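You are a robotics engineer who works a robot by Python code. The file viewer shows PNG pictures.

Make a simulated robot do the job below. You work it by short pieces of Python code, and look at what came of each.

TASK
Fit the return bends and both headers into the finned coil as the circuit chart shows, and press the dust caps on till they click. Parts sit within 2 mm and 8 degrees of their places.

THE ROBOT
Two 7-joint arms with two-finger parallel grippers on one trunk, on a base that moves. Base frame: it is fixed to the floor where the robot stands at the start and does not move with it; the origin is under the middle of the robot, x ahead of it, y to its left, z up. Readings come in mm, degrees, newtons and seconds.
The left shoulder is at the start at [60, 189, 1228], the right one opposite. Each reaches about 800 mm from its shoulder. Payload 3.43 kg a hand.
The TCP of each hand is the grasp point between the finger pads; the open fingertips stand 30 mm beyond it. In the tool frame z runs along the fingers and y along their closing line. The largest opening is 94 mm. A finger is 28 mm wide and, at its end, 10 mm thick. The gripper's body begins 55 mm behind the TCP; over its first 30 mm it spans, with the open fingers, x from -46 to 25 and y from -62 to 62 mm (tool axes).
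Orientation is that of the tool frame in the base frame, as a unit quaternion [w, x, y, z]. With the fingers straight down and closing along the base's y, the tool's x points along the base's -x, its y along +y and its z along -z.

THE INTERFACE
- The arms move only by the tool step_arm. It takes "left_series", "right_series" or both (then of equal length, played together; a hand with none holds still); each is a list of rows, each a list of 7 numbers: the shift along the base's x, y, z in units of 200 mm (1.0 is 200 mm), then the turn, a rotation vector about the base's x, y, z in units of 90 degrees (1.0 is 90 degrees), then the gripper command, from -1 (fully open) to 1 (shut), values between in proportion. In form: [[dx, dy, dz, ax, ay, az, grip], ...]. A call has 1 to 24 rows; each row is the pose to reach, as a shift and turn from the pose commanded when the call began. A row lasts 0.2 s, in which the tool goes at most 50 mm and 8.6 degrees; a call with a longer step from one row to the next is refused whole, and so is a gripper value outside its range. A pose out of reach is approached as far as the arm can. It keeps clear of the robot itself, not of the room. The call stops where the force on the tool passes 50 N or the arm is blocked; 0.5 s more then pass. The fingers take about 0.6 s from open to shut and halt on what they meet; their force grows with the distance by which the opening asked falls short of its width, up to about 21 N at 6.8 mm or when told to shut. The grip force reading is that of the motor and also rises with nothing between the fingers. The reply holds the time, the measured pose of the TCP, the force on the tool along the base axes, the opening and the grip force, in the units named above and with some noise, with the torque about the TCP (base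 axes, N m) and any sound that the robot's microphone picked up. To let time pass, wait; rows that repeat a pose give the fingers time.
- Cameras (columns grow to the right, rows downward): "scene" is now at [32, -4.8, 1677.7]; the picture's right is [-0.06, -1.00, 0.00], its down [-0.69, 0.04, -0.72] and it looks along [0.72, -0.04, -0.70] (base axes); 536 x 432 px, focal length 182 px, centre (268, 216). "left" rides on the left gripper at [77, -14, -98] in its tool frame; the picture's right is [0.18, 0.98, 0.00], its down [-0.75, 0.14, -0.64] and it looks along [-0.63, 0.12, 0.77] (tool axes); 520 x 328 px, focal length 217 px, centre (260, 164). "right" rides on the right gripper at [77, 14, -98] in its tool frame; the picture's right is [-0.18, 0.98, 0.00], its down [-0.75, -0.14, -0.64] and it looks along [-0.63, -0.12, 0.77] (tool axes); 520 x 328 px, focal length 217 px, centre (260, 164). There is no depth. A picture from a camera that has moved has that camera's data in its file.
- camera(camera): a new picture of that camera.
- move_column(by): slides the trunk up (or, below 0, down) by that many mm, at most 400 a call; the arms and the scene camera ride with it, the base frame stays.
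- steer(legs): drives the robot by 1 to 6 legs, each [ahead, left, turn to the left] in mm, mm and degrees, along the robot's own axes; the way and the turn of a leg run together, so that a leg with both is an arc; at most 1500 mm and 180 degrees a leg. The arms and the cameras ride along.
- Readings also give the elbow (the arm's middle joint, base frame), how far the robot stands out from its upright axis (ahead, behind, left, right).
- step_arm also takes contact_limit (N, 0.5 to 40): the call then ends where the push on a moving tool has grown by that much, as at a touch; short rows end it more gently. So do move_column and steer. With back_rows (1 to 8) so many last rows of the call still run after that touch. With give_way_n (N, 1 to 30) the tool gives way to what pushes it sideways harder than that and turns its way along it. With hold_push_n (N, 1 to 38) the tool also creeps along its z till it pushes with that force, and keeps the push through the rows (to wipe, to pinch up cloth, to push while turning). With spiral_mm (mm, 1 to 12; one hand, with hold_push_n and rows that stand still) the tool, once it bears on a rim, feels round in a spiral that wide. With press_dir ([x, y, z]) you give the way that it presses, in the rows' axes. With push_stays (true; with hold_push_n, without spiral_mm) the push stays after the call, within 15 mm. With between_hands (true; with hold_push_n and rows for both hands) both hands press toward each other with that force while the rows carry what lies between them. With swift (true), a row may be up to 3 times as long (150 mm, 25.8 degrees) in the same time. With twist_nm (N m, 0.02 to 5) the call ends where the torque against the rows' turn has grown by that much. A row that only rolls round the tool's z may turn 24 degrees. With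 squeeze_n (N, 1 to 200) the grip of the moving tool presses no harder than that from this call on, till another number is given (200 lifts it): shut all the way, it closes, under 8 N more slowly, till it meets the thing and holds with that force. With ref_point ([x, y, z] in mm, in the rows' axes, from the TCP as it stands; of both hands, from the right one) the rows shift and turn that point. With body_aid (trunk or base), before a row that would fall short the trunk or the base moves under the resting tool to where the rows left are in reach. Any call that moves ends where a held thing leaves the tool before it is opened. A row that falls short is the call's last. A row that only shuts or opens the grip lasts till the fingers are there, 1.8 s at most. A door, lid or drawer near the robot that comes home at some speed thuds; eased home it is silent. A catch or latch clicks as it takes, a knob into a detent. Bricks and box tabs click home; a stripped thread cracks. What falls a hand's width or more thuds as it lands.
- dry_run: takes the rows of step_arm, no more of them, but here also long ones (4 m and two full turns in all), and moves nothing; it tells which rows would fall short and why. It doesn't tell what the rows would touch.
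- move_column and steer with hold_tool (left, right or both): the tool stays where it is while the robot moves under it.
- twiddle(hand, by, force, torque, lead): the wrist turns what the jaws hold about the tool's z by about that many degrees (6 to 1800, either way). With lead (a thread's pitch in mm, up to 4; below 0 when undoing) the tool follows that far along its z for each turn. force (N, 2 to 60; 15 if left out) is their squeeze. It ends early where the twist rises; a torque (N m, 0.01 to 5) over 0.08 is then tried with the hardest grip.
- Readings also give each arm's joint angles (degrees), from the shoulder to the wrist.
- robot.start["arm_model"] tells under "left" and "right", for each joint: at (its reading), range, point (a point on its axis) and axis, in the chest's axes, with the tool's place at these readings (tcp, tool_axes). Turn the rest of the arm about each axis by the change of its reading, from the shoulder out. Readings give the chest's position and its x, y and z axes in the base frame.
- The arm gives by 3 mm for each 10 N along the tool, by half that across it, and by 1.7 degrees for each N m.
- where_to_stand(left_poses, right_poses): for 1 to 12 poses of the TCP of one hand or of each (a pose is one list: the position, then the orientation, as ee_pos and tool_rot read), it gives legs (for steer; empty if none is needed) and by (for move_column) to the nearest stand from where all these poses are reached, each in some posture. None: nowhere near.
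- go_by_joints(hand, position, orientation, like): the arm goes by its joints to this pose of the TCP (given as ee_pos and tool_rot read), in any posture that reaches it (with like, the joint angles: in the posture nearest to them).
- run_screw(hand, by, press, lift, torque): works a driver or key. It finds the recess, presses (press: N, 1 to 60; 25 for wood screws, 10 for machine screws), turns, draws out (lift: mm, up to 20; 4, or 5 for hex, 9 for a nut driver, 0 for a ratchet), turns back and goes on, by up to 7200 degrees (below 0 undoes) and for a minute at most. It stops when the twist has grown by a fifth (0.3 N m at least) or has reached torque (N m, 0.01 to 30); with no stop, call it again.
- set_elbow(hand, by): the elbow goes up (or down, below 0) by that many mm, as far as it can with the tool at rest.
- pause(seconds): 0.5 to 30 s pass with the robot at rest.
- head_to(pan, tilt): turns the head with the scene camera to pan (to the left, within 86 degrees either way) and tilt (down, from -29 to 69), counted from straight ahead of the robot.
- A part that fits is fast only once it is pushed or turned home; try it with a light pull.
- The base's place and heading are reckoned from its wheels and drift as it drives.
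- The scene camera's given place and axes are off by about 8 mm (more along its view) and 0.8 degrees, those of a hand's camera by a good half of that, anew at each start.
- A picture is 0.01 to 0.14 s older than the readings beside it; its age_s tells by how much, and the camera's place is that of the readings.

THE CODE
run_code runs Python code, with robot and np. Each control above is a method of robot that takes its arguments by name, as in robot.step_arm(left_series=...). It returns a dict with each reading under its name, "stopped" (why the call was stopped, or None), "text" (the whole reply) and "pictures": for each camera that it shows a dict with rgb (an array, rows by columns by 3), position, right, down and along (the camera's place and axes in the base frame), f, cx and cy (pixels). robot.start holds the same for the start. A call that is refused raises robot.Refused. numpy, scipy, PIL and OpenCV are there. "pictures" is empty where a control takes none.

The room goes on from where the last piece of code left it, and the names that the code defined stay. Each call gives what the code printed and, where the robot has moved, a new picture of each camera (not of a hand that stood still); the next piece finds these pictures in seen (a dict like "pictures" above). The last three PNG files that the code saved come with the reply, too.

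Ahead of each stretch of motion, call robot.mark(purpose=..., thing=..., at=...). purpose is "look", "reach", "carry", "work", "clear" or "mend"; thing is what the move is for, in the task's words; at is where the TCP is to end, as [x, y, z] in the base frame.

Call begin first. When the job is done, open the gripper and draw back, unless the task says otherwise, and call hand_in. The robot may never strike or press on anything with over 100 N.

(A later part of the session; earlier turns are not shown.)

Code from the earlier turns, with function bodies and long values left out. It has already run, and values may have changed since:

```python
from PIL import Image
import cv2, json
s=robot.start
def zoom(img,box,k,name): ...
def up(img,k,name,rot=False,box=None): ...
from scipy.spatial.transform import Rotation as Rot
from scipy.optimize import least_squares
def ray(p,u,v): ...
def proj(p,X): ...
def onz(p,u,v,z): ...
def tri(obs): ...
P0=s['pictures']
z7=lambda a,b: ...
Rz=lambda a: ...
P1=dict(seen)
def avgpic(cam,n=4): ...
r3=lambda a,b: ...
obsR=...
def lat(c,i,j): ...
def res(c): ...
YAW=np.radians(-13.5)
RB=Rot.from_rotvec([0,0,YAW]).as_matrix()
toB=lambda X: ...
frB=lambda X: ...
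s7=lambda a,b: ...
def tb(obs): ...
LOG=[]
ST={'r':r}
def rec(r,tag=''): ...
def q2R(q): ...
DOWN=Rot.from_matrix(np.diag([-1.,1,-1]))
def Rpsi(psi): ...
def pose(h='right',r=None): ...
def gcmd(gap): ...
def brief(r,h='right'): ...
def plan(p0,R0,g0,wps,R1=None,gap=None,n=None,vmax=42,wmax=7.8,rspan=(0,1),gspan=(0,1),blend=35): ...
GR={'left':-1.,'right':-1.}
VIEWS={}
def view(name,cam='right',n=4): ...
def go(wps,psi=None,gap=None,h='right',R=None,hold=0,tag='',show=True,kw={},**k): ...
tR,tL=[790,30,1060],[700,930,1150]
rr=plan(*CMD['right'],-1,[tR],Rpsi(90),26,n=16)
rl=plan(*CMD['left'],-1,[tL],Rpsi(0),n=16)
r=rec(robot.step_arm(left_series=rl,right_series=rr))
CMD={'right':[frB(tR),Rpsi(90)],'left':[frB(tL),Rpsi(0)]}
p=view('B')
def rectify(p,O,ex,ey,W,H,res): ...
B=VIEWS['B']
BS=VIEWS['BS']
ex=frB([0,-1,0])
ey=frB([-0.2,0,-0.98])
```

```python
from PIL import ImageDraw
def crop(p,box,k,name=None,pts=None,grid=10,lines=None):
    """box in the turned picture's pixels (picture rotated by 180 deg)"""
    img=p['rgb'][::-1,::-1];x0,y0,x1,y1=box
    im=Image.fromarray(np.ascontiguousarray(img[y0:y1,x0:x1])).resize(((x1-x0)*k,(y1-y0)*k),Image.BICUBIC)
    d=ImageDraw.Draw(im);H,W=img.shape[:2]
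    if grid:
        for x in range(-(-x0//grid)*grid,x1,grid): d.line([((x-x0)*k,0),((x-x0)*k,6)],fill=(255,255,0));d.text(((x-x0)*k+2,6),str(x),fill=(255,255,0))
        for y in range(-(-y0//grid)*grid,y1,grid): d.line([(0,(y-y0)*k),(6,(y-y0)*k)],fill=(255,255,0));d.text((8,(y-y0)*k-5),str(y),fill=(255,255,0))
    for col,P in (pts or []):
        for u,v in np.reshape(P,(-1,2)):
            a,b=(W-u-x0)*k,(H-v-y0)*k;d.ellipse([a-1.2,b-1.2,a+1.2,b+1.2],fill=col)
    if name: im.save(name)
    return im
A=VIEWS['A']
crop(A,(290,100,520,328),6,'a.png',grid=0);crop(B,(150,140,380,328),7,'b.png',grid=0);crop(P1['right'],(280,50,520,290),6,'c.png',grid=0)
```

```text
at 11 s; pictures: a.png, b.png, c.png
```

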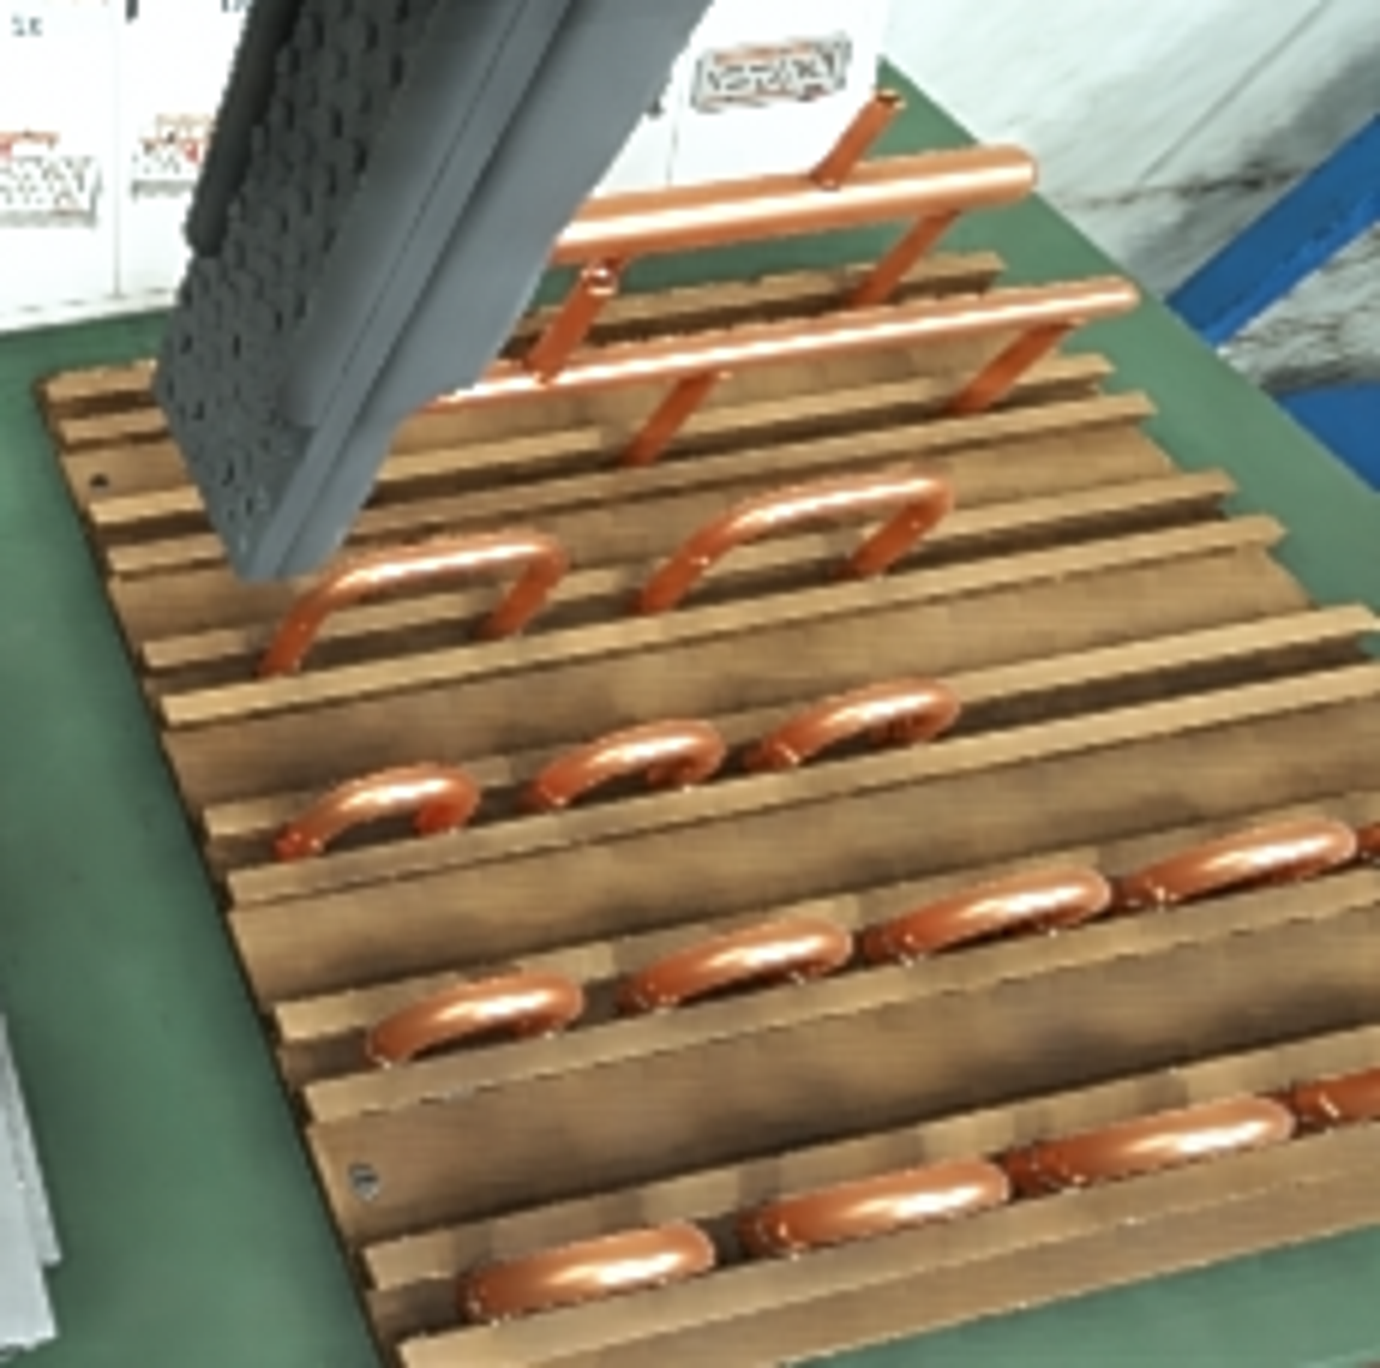

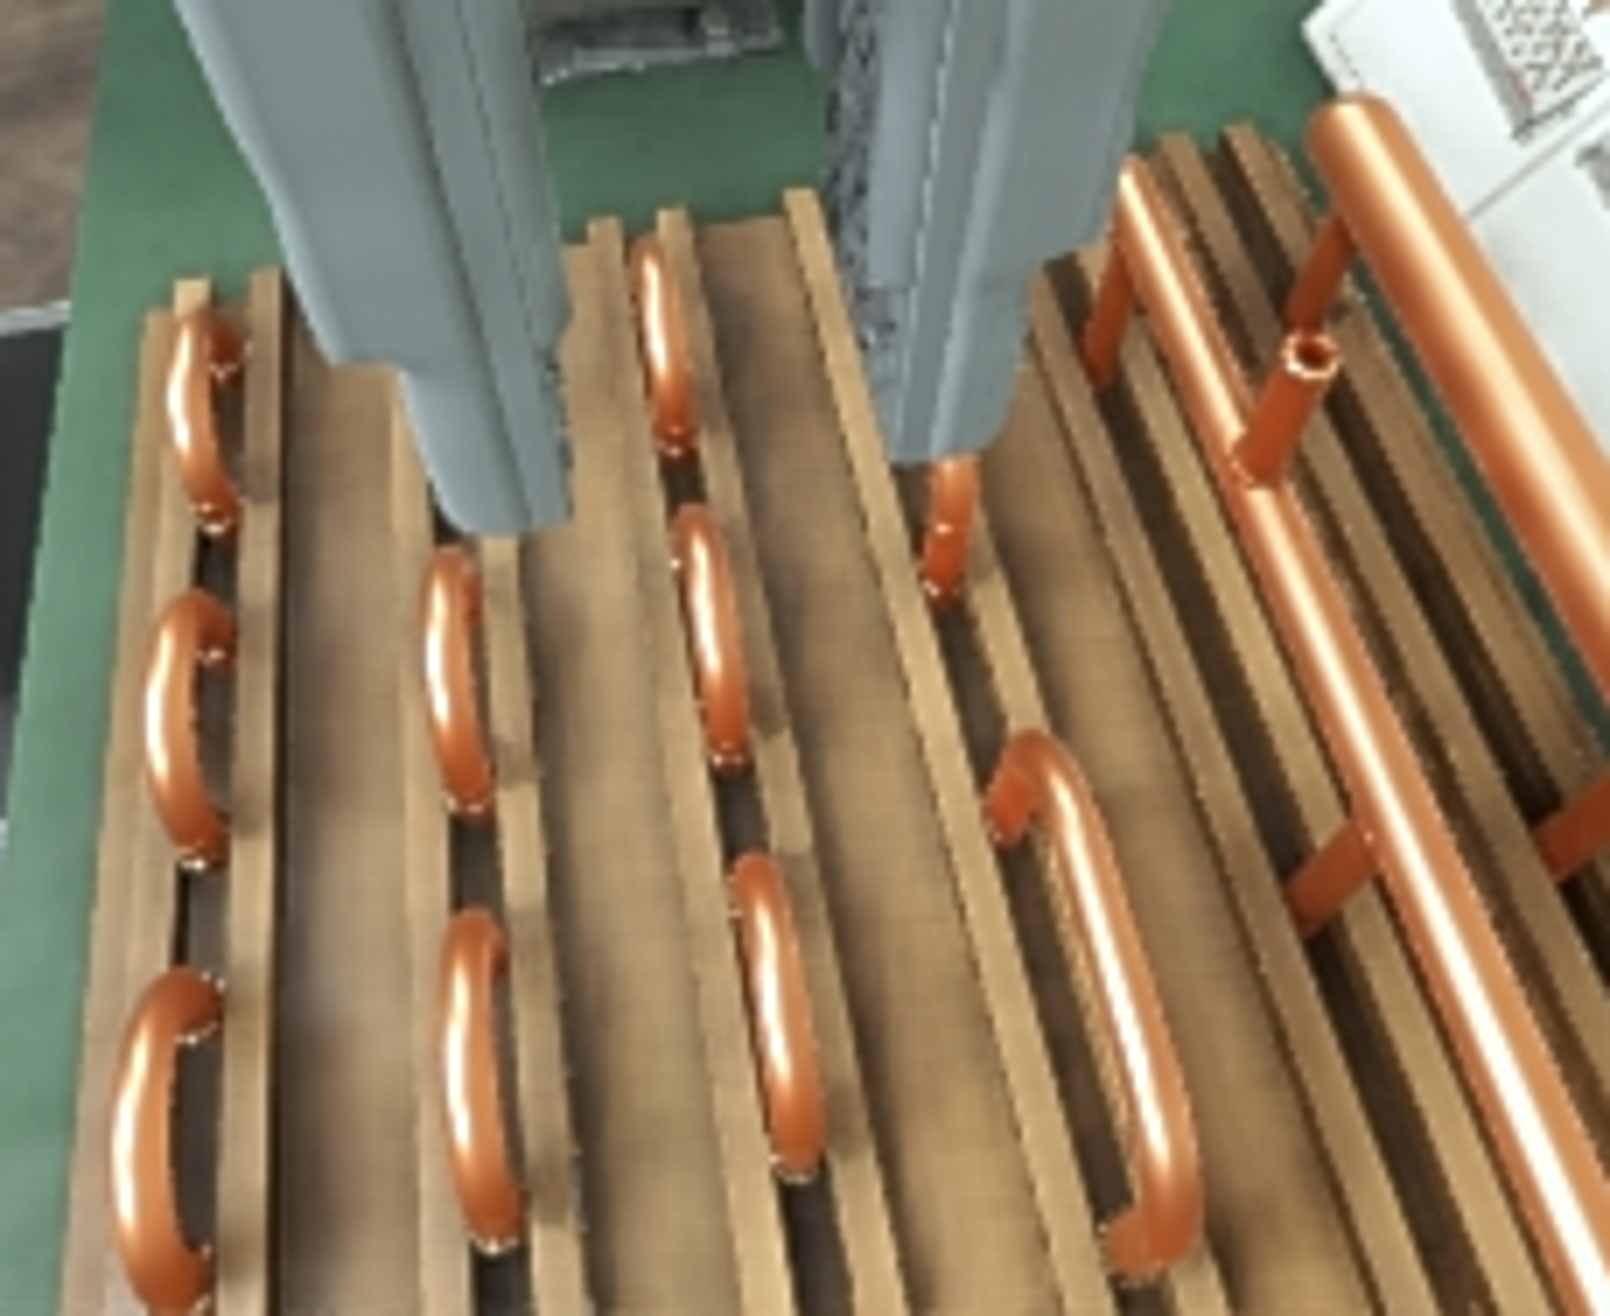

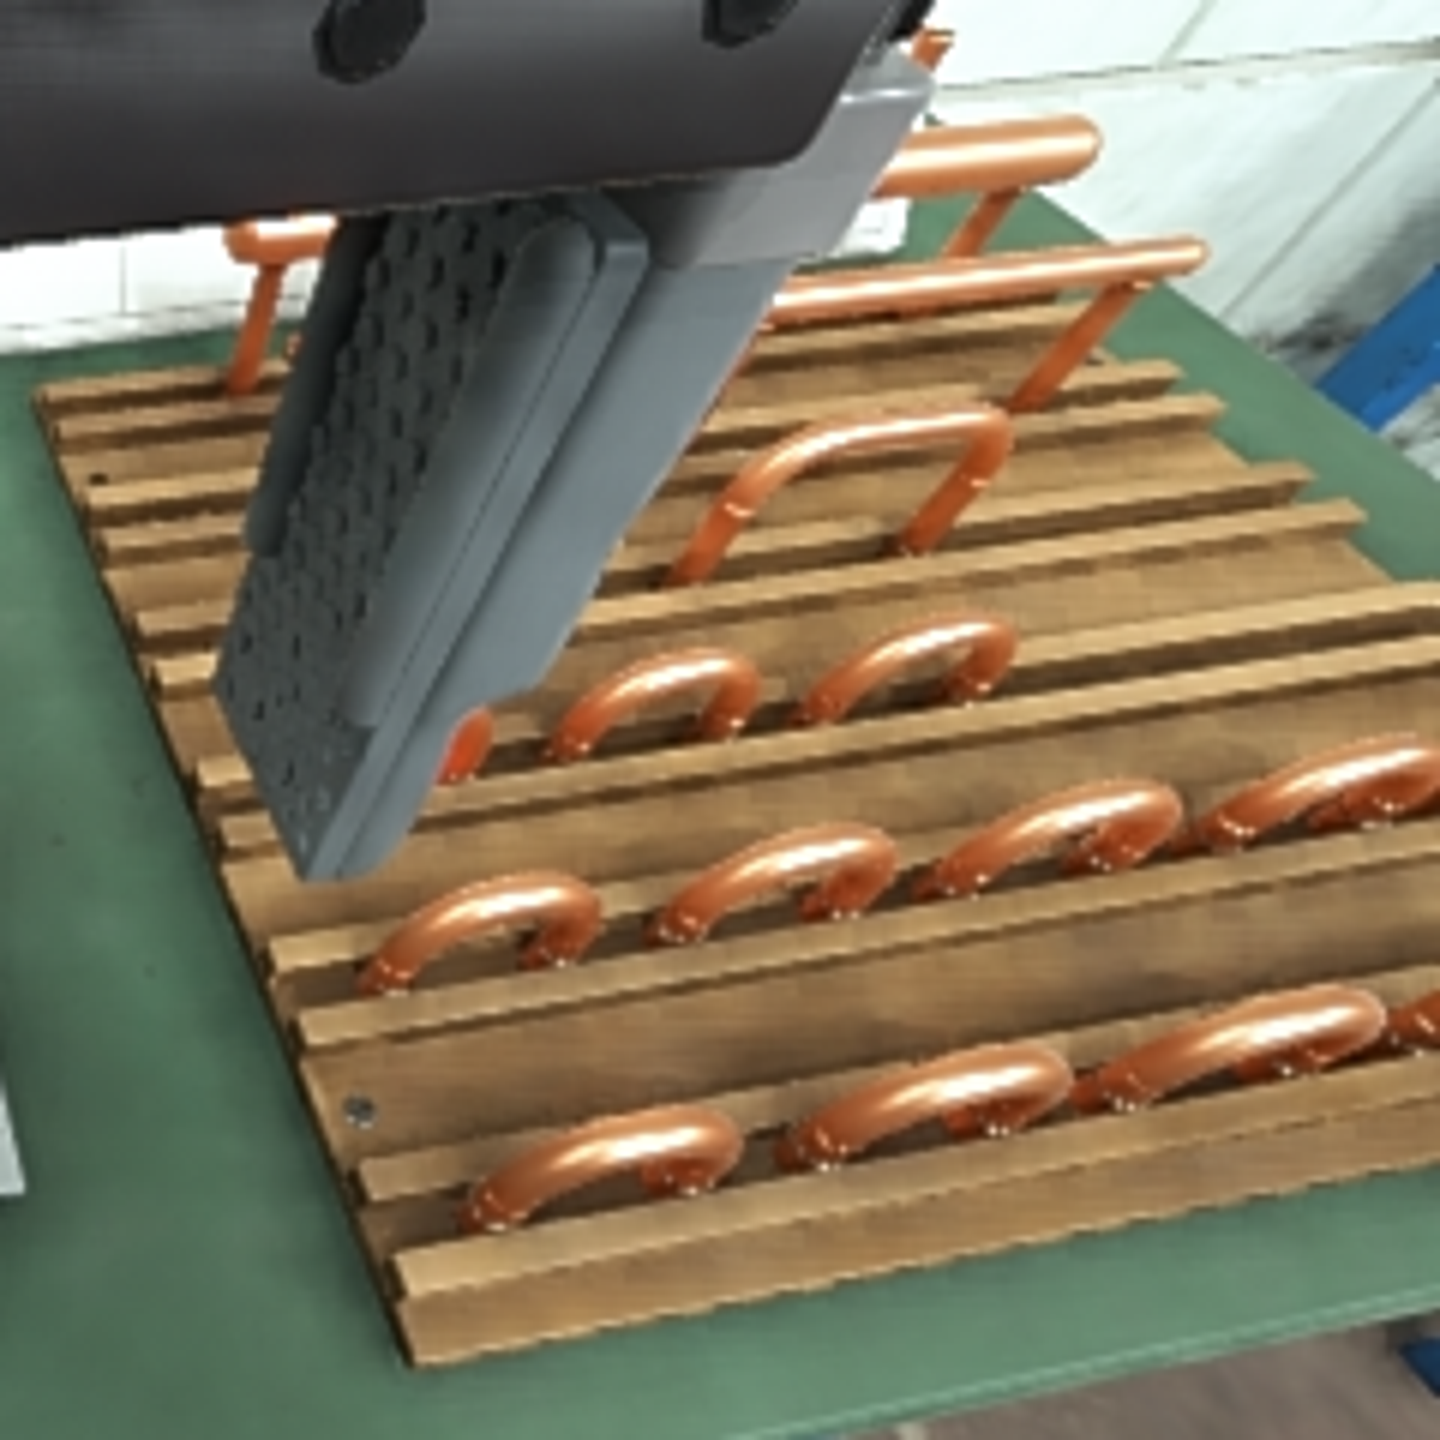

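```python
from scipy.ndimage import map_coordinates, gaussian_filter
Q=dict(P1['right']);Q['cam']='right';Q['gap']=94;VIEWS['Q']=Q
DC={'right':np.zeros(6),'left':np.zeros(6),'scene':np.zeros(6)}
def cam(p,dc=None,dv=None):
    """corrected camera in the bench frame"""
    dc=DC[p['cam']] if dc is None else dc
    M=RB.T@np.stack([p['right'],p['down'],p['along']],1)
    U,_,Vt=np.linalg.svd(M);M=U@Vt
    o=toB(p['position'])+M@dc[:3];M=M@Rot.from_rotvec(np.radians(dc[3:6])).as_matrix()
    if dv is None: dv=p.get('dv')
    if dv is not None: o=o+dv[:3];M=Rot.from_rotvec(np.radians(dv[3:])).as_matrix()@M
    return dict(position=o,right=M[:,0],down=M[:,1],along=M[:,2],f=p['f'],cx=p['cx'],cy=p['cy'],rgb=p['rgb'])
def chan(p):
    if 'a' not in p:
        lab=cv2.cvtColor(p['rgb'].astype(np.float32)/255,cv2.COLOR_RGB2Lab)
        p['a']=gaussian_filter(lab[...,1],0.4);p['ch']=gaussian_filter(lab[...,1]*0.7+lab[...,2]*0.7,0.4);p['Lm']=lab[...,0]
    return p
def tube_sil(C,T,rad,o):
    n=np.cross(T,C-o);n/=np.linalg.norm(n,axis=1,keepdims=True)+1e-9
    return np.r_[C+rad*n,C-rad*n],np.r_[n,-n]
def bend_line(a,Rr,zc,legs,n=9):
    """local centre line: x along the span, z up, z=zc at the arcs' centres"""
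    C=[];T=[]
    for z in legs: C+=[[-a,0,z],[a,0,z]];T+=[[0,0,1]]*2
    for t in np.linspace(0.08,np.pi/2-0.08,n):
        for sg in(-1,1): C.append([sg*(a-Rr+Rr*np.cos(t)),0,zc+Rr*np.sin(t)]);T.append([-sg*np.sin(t),0,np.cos(t)])
    if a-Rr>4:
        for x in np.linspace(-1,1,9)*(a-Rr): C.append([x,0,zc+Rr]);T.append([1,0,0])
    return np.array(C,float),np.array(T,float)
def place(C,T,pos,yaw,lean=0,tilt=0):
    M=Rot.from_euler('ZYX',[yaw,tilt,lean],degrees=True).as_matrix()
    return C@M.T+pos,T@M.T
def find_edges(p,c,X,N,ch='a',sr=2.5,mins=2.0):
    uv=proj(c,X);nn=proj(c,X+0.2*N)-uv;nn/=np.linalg.norm(nn,axis=1,keepdims=True)+1e-9
    ts=np.arange(-sr-0.5,sr+0.51,0.25)
    S_=uv[:,None]+ts[None,:,None]*nn[:,None]
    v=map_coordinates(chan(p)[ch],[S_[...,1]-.5,S_[...,0]-.5],order=3,mode='nearest')
    g=(v[:,:-4]-v[:,4:]);tg=ts[2:-2]
    k=np.argmax(g*(1-0.25*(tg/sr)**2),1);ok=(k>0)&(k<len(tg)-1);k=np.clip(k,1,len(tg)-2);i=np.arange(len(k))
    g0,g1,g2=g[i,k-1],g[i,k],g[i,k+1];d=tg[k]+0.25*np.clip(0.5*(g0-g2)/(g0-2*g1+g2-1e-9),-1,1)
    H,W=p['rgb'].shape[:2]
    ok&=(g1>mins)&(uv[:,0]>3)&(uv[:,0]<W-3)&(uv[:,1]>3)&(uv[:,1]<H-3)
    return uv+d[:,None]*nn,nn,ok,g1
def gripmask(p):
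    """rough mask of fingers and body (turned picture's 3x pixels)"""
    m=np.zeros((984,1560),np.uint8)
    cv2.fillPoly(m,[np.array([(0,0),(1375,0),(1350,90),(1245,240),(190,350),(0,130)])],1)
    gap=p['gap'];t=(94-gap)/68
    Lo=np.array([(45,315),(110,240),(420,320),(500,490),(530,550),(522,678),(472,685),(415,620),(365,615),(140,405)],float)
    Lc=np.array([(463,318),(470,300),(660,295),(688,500),(697,560),(698,648),(640,654),(615,582),(585,580),(485,368)],float)
    Ro=np.array([(1005,255),(1312,185),(1290,250),(1110,495),(1068,510),(1035,588),(990,596),(942,492),(958,425)],float)
    Rc=np.array([(793,280),(1012,255),(995,310),(925,525),(897,540),(880,614),(830,622),(800,505),(791,440)],float)
    for a,b in((Lo,Lc),(Ro,Rc)): cv2.fillPoly(m,[(a+(b-a)*t).round().astype(np.int32)],1)
    return m
def free(p,uv,margin=4):
    if p['cam']!='right': return np.ones(len(uv),bool)
    if 'gd' not in p: p['gd']=cv2.distanceTransform(1-gripmask(p),cv2.DIST_L2,3)
    a=np.clip(((520-uv[:,0])*3).astype(int),0,1559);b=np.clip(((328-uv[:,1])*3).astype(int),0,983)
    return p['gd'][b,a]>margin
# manual points for a first calibration
ca=lambda a,b:(520-290-a/6,328-100-b/6);cb=lambda a,b:(520-150-a/7,328-140-b/7);cq=lambda a,b:(520-280-a/6,328-50-b/6)
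MP={'thinstub':{'A':ca(599,278),'B':cb(1312,355)},
'thickstub':{'A':ca(890,98),'B':r3(1380,909),'Q':cq(937,39)},
'rail1b':{'A':ca(400,1343),'B':cb(208,280),'Q':cq(392,1254)},
'rail2f':{'A':ca(372,1288),'B':cb(253,272),'Q':cq(369,1201)},
'rail2b':{'A':ca(363,1249),'B':cb(280,269),'Q':cq(358,1160)},
'rail5f':{'A':ca(236,903),'B':cb(590,221),'Q':cq(224,840)},
'rail5b':{'A':ca(228,875),'B':cb(617,217),'Q':cq(219,817)},
'rail6f':{'A':ca(211,836),'B':cb(658,211),'Q':cq(202,785)},
'rail6b':{'A':ca(204,810),'B':cb(686,207),'Q':cq(197,762)},
'rail7f':{'A':ca(170,725),'B':cb(785,191),'Q':cq(162,688)},
'rail7b':{'A':ca(163,700),'B':cb(811,187),'Q':cq(157,665)},
'sheetBL':{'A':r3(820,472),'B':r3(1008,432),'Q':r3(785,332)},
'screw':{'A':ca(364,1180),'Q':cq(360,1110)},
'thinR':{'A':ca(1120,294),'Q':cq(1190,254)},'thickR':{'A':ca(1008,171),'Q':cq(1075,142)},
'thickL':{'B':cb(1348,130),'Q':cq(248,238)},
'plateBR':{'A':r3(800,552),'Q':r3(745,335)}}
obsA={(0,8):(739,597),(0,7):(644,612),(0,6):(544,627),(0,4):(335,659),(0,3):(225,675),(0,2):(110,692),(1,8):(700,683),(1,7):(594,700),(1,6):(484,719),(1,5):(370,738),(1,4):(251,758),(1,3):(128,778),(2,8):(767,767),(2,7):(652,788),(2,6):(533,810),(2,5):(410,833),(2,4):(282,856),(2,3):(148,880),(3,8):(721,892),(3,7):(591,918),(3,6):(458,945)}
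names=list(MP)
X0=np.array([tri([(cam(VIEWS[v]),*uv) for v,uv in MP[n].items()])[0] for n in names])
def resm(x):
    dc=x[:6];cl=x[6:12];dq=np.r_[x[12:15],0,0,x[15]];X=x[16:].reshape(-1,3)
    cs={'A':cam(A,dc),'B':cam(B,dc),'Q':cam(Q,dc,dq)};o=[]
    for n,Xi in zip(names,X):
        for v,uv in MP[n].items(): o+=list((proj(cs[v],Xi)-uv)/0.4)
    for v,ob in(('A',obsA),('Q',obsR)):
        for k,uv in ob.items(): o+=list((proj(cs[v],lat(cl,*k))-r3(*uv))/0.3)
    o+=list(dc/[3,3,5,.4,.4,.4])+list(x[12:16]/[2,2,0.7,0.2])
    o+=list((X[2:11,2]-X[2:11,2].mean())/0.2)
    return np.array(o)
f=least_squares(resm,np.r_[np.zeros(6),780,538,939,0,43,37.5,np.zeros(4),X0.ravel()])
sd=np.sqrt(np.diag(np.linalg.inv(f.jac.T@f.jac)))
print('dc',f.x[:6],sd[:6]);print('coil',f.x[6:12],np.degrees(f.x[9]),sd[6:12]);print('dq',f.x[12:16],'rms',np.std(f.fun))
for n,X in zip(names,f.x[16:].reshape(-1,3)): print(n,X)
DC['right']=f.x[:6].copy();Q['dv']=np.r_[f.x[12:15],0,0,f.x[15]];CL=f.x[6:12].copy()
for v in(A,B):
    c=cam(v,np.zeros(6));Mt=RB.T@v['Rt'].as_matrix();print((c['position']-toB(v['tcp']))@Mt,c['along']@Mt,c['right']@Mt)
```

```text
dc [-4.86  0.5   1.25  0.16 -0.22  0.33] [1.74 2.62 3.65 0.12 0.21 0.26]
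coil [777.64 531.74 942.54  -0.01  43.72  38.17] -0.3063690777629949 [2.33 2.3  3.98 0.01 0.29 0.25]
dq [ 0.74  0.19  0.11 -0.02] rms 0.6833074218805368
thinstub [901.62  82.09 928.24]
thickstub [955.87 -51.68 933.01]
rail1b [675.9  218.74 827.33]
rail2f [687.06 219.55 827.3 ]
rail2b [695.02 218.43 827.37]
rail5f [778.51 218.3  827.39]
rail5b [785.95 217.5  827.41]
rail6f [797.21 218.09 827.36]
rail6b [804.86 217.23 827.39]
rail7f [832.33 217.87 827.34]
rail7b [840.34 217.14 827.4 ]
sheetBL [1011.54  262.62  813.73]
screw [709.09 208.79 817.72]
thinR [ 897.92 -128.02  885.57]
thickR [ 950.03 -122.96  895.59]
thickL [956.28 160.33 889.15]
plateBR [864.5  310.46 925.3 ]
[ 77.14  15.61 -98.3 ] [-0.63 -0.12  0.77] [-0.19  0.98 -0.  ]
[ 76.57  15.31 -99.22] [-0.63 -0.12  0.77] [-0.19  0.98  0.  ]
at 11 s; pictures: none, as the robot has not moved
```

```python
def t2b(p,Xt):
    """tool point -> bench frame, tool pose derived from the given camera pose"""
    o,M=toolpose(p);return np.asarray(Xt,float)@M.T+o
c0=cam(A,np.zeros(6));Mt=RB.T@A['Rt'].as_matrix()
Ms=[]
for v in [S_ for S_ in (A,B)]:
    c=cam(v,np.zeros(6));Ms.append((RB.T@v['Rt'].as_matrix()).T@np.stack([c['right'],c['down'],c['along']],1))
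p_=P0['right'];Ms.append(q2R(s['right_tool_rot']).as_matrix().T@np.stack([p_['right'],p_['down'],p_['along']],1))
MC=Rot.from_matrix(np.array(Ms)).mean().as_matrix();print(np.round(MC.T,4).tolist())
OC=np.array([76.8,14.4,-98.3])
def toolpose(p):
    c=cam(p,np.zeros(6));M=np.stack([c['right'],c['down'],c['along']],1)@MC.T
    return c['position']-M@OC,M
def fpts(p):
    g=p['gap']/2
    return proj(cam(p),t2b(p,[[x,sg*(g+y),30] for x in(-14,14) for y in(0,10) for sg in(-1,1)]))
a=crop(A,(110,140,190,235),9,pts=[('red',fpts(A))]);b=crop(A,(300,120,380,215),9,pts=[('red',fpts(A))])
im=Image.new('RGB',(1440,855));im.paste(a,(0,0));im.paste(b,(720,0));im.save('a.png')
crop(B,(180,130,320,230),10,'b.png',pts=[('red',fpts(B))])
```

```text
[[-0.1848, 0.9828, 0.0001], [-0.7536, -0.1416, -0.6419], [-0.6308, -0.1187, 0.7668]]
at 11 s; pictures: a.png, b.png
```

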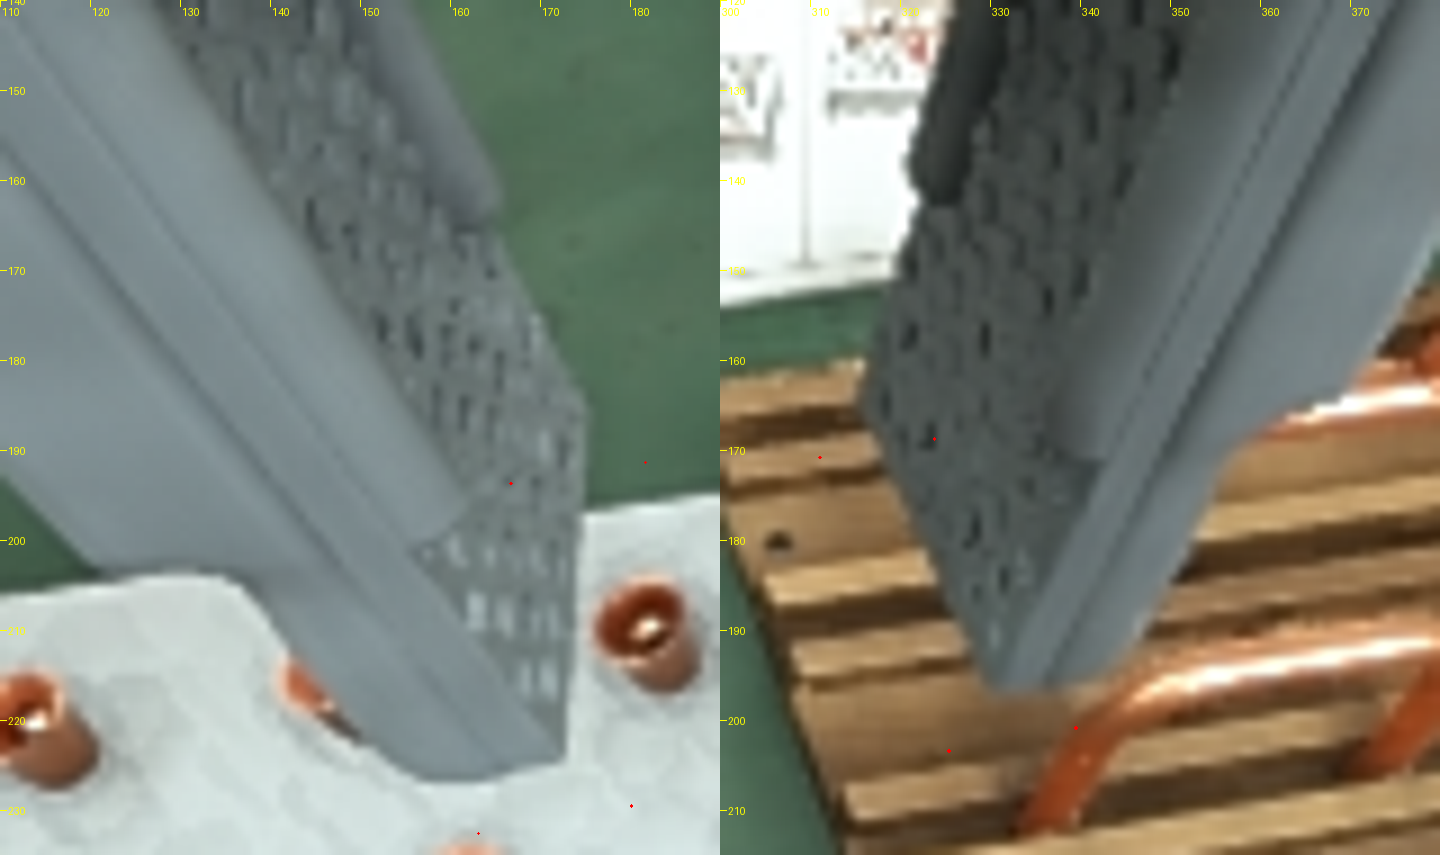

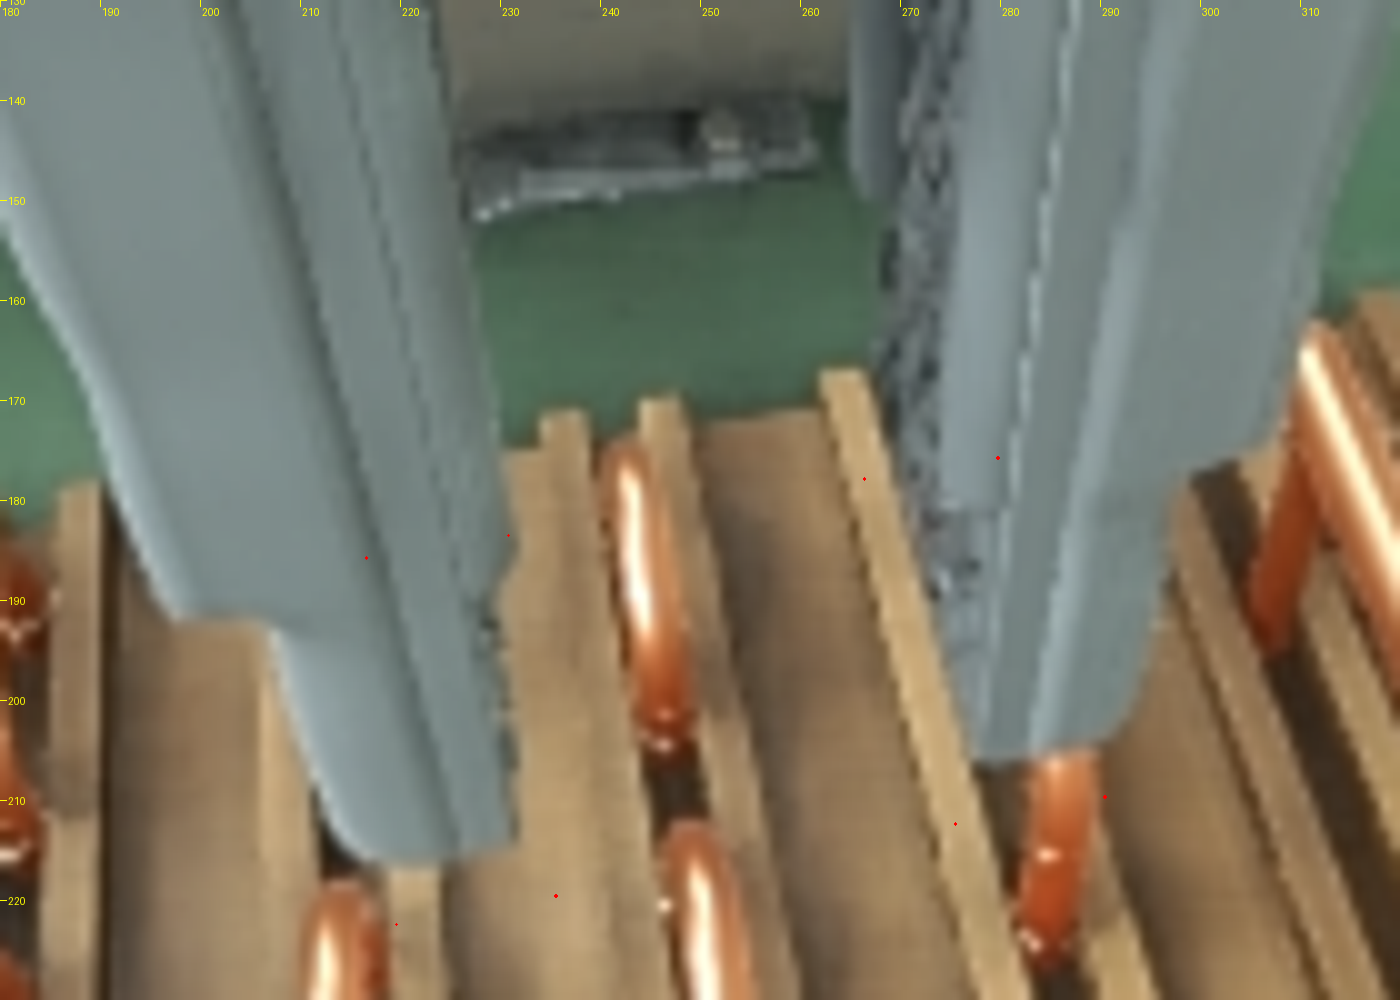

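```python
tu=lambda a,b:np.array([520-a,328-b])
FO=[(94,1,1,tu(172.6,224.5)),(94,1,-1,tu(330.6,196.3)),(25.9,1,1,tu(231.8,214.4)),(25.9,1,-1,tu(277.5,206.0)),(94,-1,1,tu(175.2,185.3)),(94,-1,-1,tu(315.2,164.5))]
def camtool(dc=None):
    dc=DC['right'] if dc is None else dc
    M=MC@Rot.from_rotvec(np.radians(dc[3:6])).as_matrix()
    return dict(position=OC+MC@dc[:3],right=M[:,0],down=M[:,1],along=M[:,2],f=217.3,cx=260.,cy=164.)
def resf(dc,e,xw):
    c=camtool(dc)
    return np.concatenate([proj(c,[sx*xw,sy*(g/2+e),30])-uv for g,sx,sy,uv in FO])
def res2(x): return np.r_[resm(x[:-2]),resf(x[:6],*x[-2:])/0.6,(x[-1]-14)/1]
f2=least_squares(res2,np.r_[f.x,0,14]);sd=np.sqrt(np.diag(np.linalg.inv(f2.jac.T@f2.jac)))
print('dc',f2.x[:6],sd[:6]);print('coil',f2.x[6:12],np.degrees(f2.x[9]),sd[6:12]);print('dq',f2.x[12:16],'rms',np.std(f2.fun),'finger',f2.x[-2:],resf(f2.x[:6],*f2.x[-2:]))
for n,X in zip(names,f2.x[16:-2].reshape(-1,3)): print(n,X)
DC['right']=f2.x[:6].copy();Q['dv']=np.r_[f2.x[12:15],0,0,f2.x[15]];CL=f2.x[6:12].copy()
print(camtool()['position'])
# first guesses of the rack's bends
rows_u=[681.5,737,792];BI={}
apx={(0,0):('Q',cq(620,1140)),(0,1):('Q',cq(960,1085)),(0,2):('Q',cq(1270,1025)),(1,0):('Q',cq(510,900)),(1,1):('Q',cq(800,858)),(1,2):('Q',cq(1085,812)),(1,3):('Q',cq(1360,768)),(2,0):('A',ca(395,790)),(2,1):('Q',cq(680,675)),(2,2):('Q',cq(940,643))}
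apB={(0,0):cb(187,385),(0,1):cb(170,700),(0,2):cb(137,1125),(1,1):cb(445,650),(1,2):cb(467,1065),(2,0):cb(655,310),(2,1):cb(706,600),(2,2):cb(772,990)}
for k in apB: print(k,tri([(cam(VIEWS[apx[k][0]]),*apx[k][1]),(cam(B),*apB[k])]))
```

```text
dc [-5.11 -4.56  8.8   0.19 -0.22  0.33] [0.28 0.36 1.16 0.12 0.07 0.11]
coil [778.15 530.97 933.98  -0.01  43.63  38.09] -0.3037801929720518 [0.83 0.82 1.14 0.   0.18 0.15]
dq [ 0.82  0.21  0.31 -0.01] rms 0.6911812002225256 finger [ 1.23 13.68] [-0.12 -0.    0.3  -0.44  0.18  0.28 -0.36  0.02 -0.05 -0.42  0.11  0.49]
thinstub [901.67  82.52 919.87]
thickstub [955.82 -50.83 924.57]
rail1b [676.59 218.66 819.17]
rail2f [687.72 219.48 819.14]
rail2b [695.66 218.36 819.21]
rail5f [778.93 218.26 819.22]
rail5b [786.34 217.46 819.25]
rail6f [797.57 218.05 819.2 ]
rail6b [805.2  217.2  819.22]
rail7f [832.59 217.85 819.18]
rail7b [840.57 217.12 819.23]
sheetBL [1011.28  262.51  805.53]
screw [709.71 208.73 809.53]
thinR [ 898.2  -127.32  877.09]
thickR [ 950.21 -122.28  887.05]
thickL [956.16 160.53 880.79]
plateBR [864.85 310.17 916.73]
[ 75.63   8.98 -88.62]
(0, 0) (array([681.56, 171.68, 840.4 ]), [array([-2.2, -2.1]), array([-1.8,  0.9])])
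(0, 1) (array([680.64,  94.62, 839.32]), [array([-1.8, -1.3]), array([-1.4,  0.7])])
(0, 2) (array([679.95,  18.71, 839.62]), [array([-2.7, -1.4]), array([-2.3,  1.3])])
(1, 1) (array([736.79,  94.1 , 840.18]), [array([-1.2, -1. ]), array([-1.1,  0.7])])
(1, 2) (array([736.32,  16.7 , 839.55]), [array([-1.6, -1. ]), array([-1.5,  1.1])])
(2, 0) (array([792.28, 170.34, 841.05]), [array([-0.5, -0.8]), array([-0.7,  0.4])])
(2, 1) (array([791.96,  93.09, 843.02]), [array([-0.7, -0.7]), array([-0.8,  0.6])])
(2, 2) (array([790.92,  17.13, 841.92]), [array([-0.6, -0.4]), array([-0.7,  0.5])])
at 11 s; pictures: none, as the robot has not moved
```

```python
SH=dict(a=21.8,rt=4.8,zc=819.)
RK={(i,j):np.array([rows_u[i],171-77*j,0.,0.]) for i in range(3) for j in range(5 if i<2 else 3)}  # u,w,dyaw,lean
def tube_vis(c,X,Cd,rad,tol=0.6):
    """drop outline points that the tube itself covers"""
    o=c['position'];d=X-o;d/=np.linalg.norm(d,axis=1,keepdims=True)
    rel=Cd[None]-o;t=(rel*d[:,None]).sum(-1);dist=np.sqrt(np.maximum((rel**2).sum(-1)-t**2,0))
    return dist.min(1)>rad-0.15
def rack_bend(c,b,sh,n=9):
    C,T=bend_line(sh['a'],sh.get('R',sh['a']),0,sh.get('legs',[]),n)
    C,T=place(C,T,[b[0],b[1],sh['zc']],90+b[2],b[3])
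    X,N=tube_sil(C,T,sh['rt'],c['position']);return X,N,C
def fit_rack(views,RK,SH,its=3,freecam=False,shape=('a','rt','zc'),sr=2.5):
    keys=list(RK)
    for it in range(its):
        obs=[]
        for vn in views:
            p=VIEWS[vn];c=cam(p)
            for ki,k in enumerate(keys):
                X,N,C=rack_bend(c,RK[k],SH);Cd=rack_bend(c,RK[k],SH,40)[2]
                if ((C-c['position'])@c['along']).min()<20: continue
                e,nn,ok,g=find_edges(p,c,X,N,sr=sr,mins=3)
                ok&=free(p,e)&tube_vis(c,X,Cd,SH['rt'])&(X[:,2]>823)
                if ok.sum()>4: obs.append((vn,ki,ok,e[ok],nn[ok]))
        def unpack(x):
            sh=dict(SH);sh.update(zip(shape,x[:len(shape)]));return sh,x[len(shape):].reshape(-1,4)
        x0=np.r_[[SH[k] for k in shape],np.concatenate([RK[k] for k in keys])]
        cs={vn:cam(VIEWS[vn]) for vn in views}
        def rs(x):
            sh,bs=unpack(x);o=[]
            for vn,ki,ok,e,nn in obs:
                X=rack_bend(cs[vn],bs[ki],sh)[0][ok];o.append(((proj(cs[vn],X)-e)*nn).sum(1)/0.3)
            o+=[bs[:,2]/1.0,bs[:,3]/2.0,(bs[:,:2]-unpack(x0)[1][:,:2]).ravel()/5]
            return np.concatenate(o)
        f=least_squares(rs,x0,loss='soft_l1');sh,bs=unpack(f.x);SH.update(sh)
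        for k,b in zip(keys,bs): RK[k]=b
    cnt={k:[(vn,int(ok.sum())) for vn,ki,ok,e,nn in obs if keys[ki]==k] for k in keys}
    return f,cnt
f,cnt=fit_rack(['A','B','Q'],RK,SH)
print(SH,np.median(np.abs(f.fun))*0.3)
for k in RK: print(k,RK[k],cnt[k])
def ov(p,RK=RK,SH=SH):
    c=cam(p);return [('cyan',proj(c,rack_bend(c,RK[k],SH)[0])) for k in RK]
crop(Q,(320,130,520,270),7,'a.png',pts=ov(Q));crop(B,(150,160,290,328),7,'b.png',pts=ov(B))
```

```text
{'a': np.float64(21.574564266344645), 'rt': np.float64(4.973326275953989), 'zc': np.float64(825.7905147221978)} 0.3391948710152581
(0, 0) [681.69 170.95  -0.76  -0.98] [('A', 33), ('B', 26), ('Q', 26)]
(0, 1) [680.91  94.4   -0.9    0.44] [('A', 26), ('B', 27), ('Q', 21)]
(0, 2) [681.3   17.74  -0.48  -3.16] [('A', 21), ('B', 25), ('Q', 19)]
(0, 3) [681.5 -60.   -0.   -0. ] []
(0, 4) [ 681.5 -137.     0.    -0. ] []
(1, 0) [736.67 170.77   0.71   0.37] [('A', 26), ('Q', 21)]
(1, 1) [735.42  94.99  -0.21   2.93] [('A', 27), ('B', 22), ('Q', 20)]
(1, 2) [736.14  18.39  -0.85  -0.64] [('A', 21), ('B', 28), ('Q', 23)]
(1, 3) [733.48 -53.7   -1.23   5.23] [('A', 19), ('Q', 17)]
(1, 4) [ 737. -137.    0.   -0.] []
(2, 0) [791.16 170.55   1.31   2.44] [('A', 26), ('B', 24)]
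(2, 1) [791.14  93.93  -0.77  -0.51] [('A', 23), ('B', 31), ('Q', 27)]
(2, 2) [790.46  18.36  -0.5   -0.11] [('A', 21), ('B', 34), ('Q', 24)]
at 11 s; pictures: a.png, b.png
```

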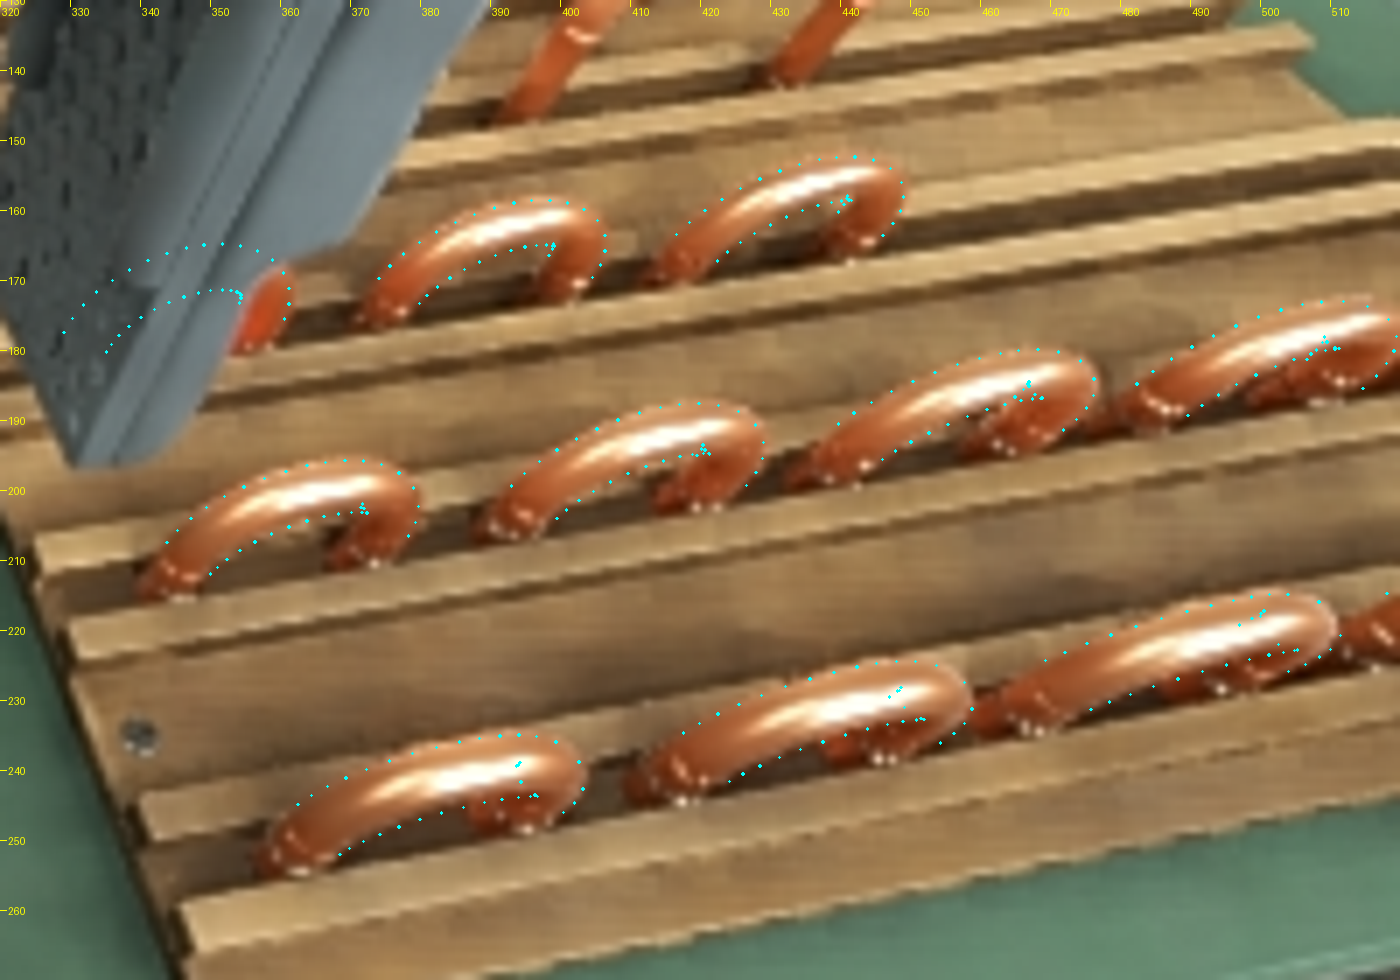

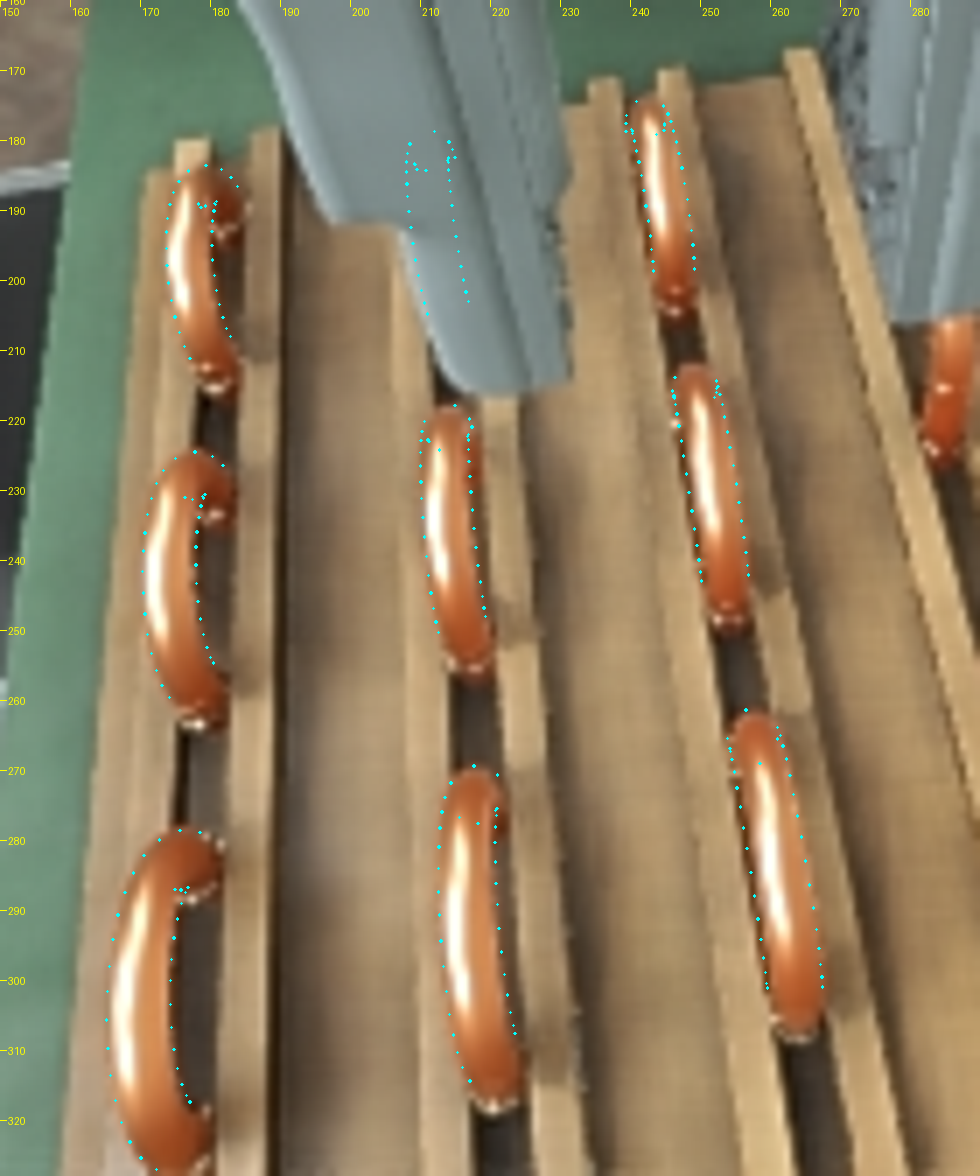

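```python
print(list(ST['r']['pictures']))
def tp_now(p):
    o,M=toolpose(p);return o,np.degrees(np.arctan2(-M[1,0],-M[0,0])),np.degrees(M[:2,2])
for v in(A,B): print(tp_now(v),toB(v['tcp']))
o,M=toolpose(B);CMD['right']=[frB(o),Rot.from_matrix(RB@M)]
b=RK[(2,2)]
robot.mark(purpose='reach',thing='short return bend',at=frB([b[0],b[1],864]).tolist())
r=go([[b[0],b[1],905]],psi=89.7,gap=24)
C1=view('C1');print(tp_now(C1))
crop(C1,(100,100,460,328),4,'a.png',pts=ov(C1))
```

```text
[]
(array([ 755.76,  346.24, 1105.62]), np.float64(0.7133228306296308), array([-0.2 ,  0.07])) [ 756.07  344.93 1105.6 ]
(array([ 786.81,   30.52, 1061.87]), np.float64(89.90901482994362), array([0.03, 0.27])) [ 787.57   30.39 1061.  ]
t13.0 right B[790.71  18.6  903.3 ] psi 89.85 tilt [-0.12 -0.34] F[1.05 0.35 1.5 ] T[ 0.02 -0.01 -0.01] gap 24.0 gf 0.1 stop None
(array([791.61,  19.92, 904.51]), np.float64(89.96840475409671), array([-0.19, -0.18]))
at 13 s; pictures: scene, right, a.png
```

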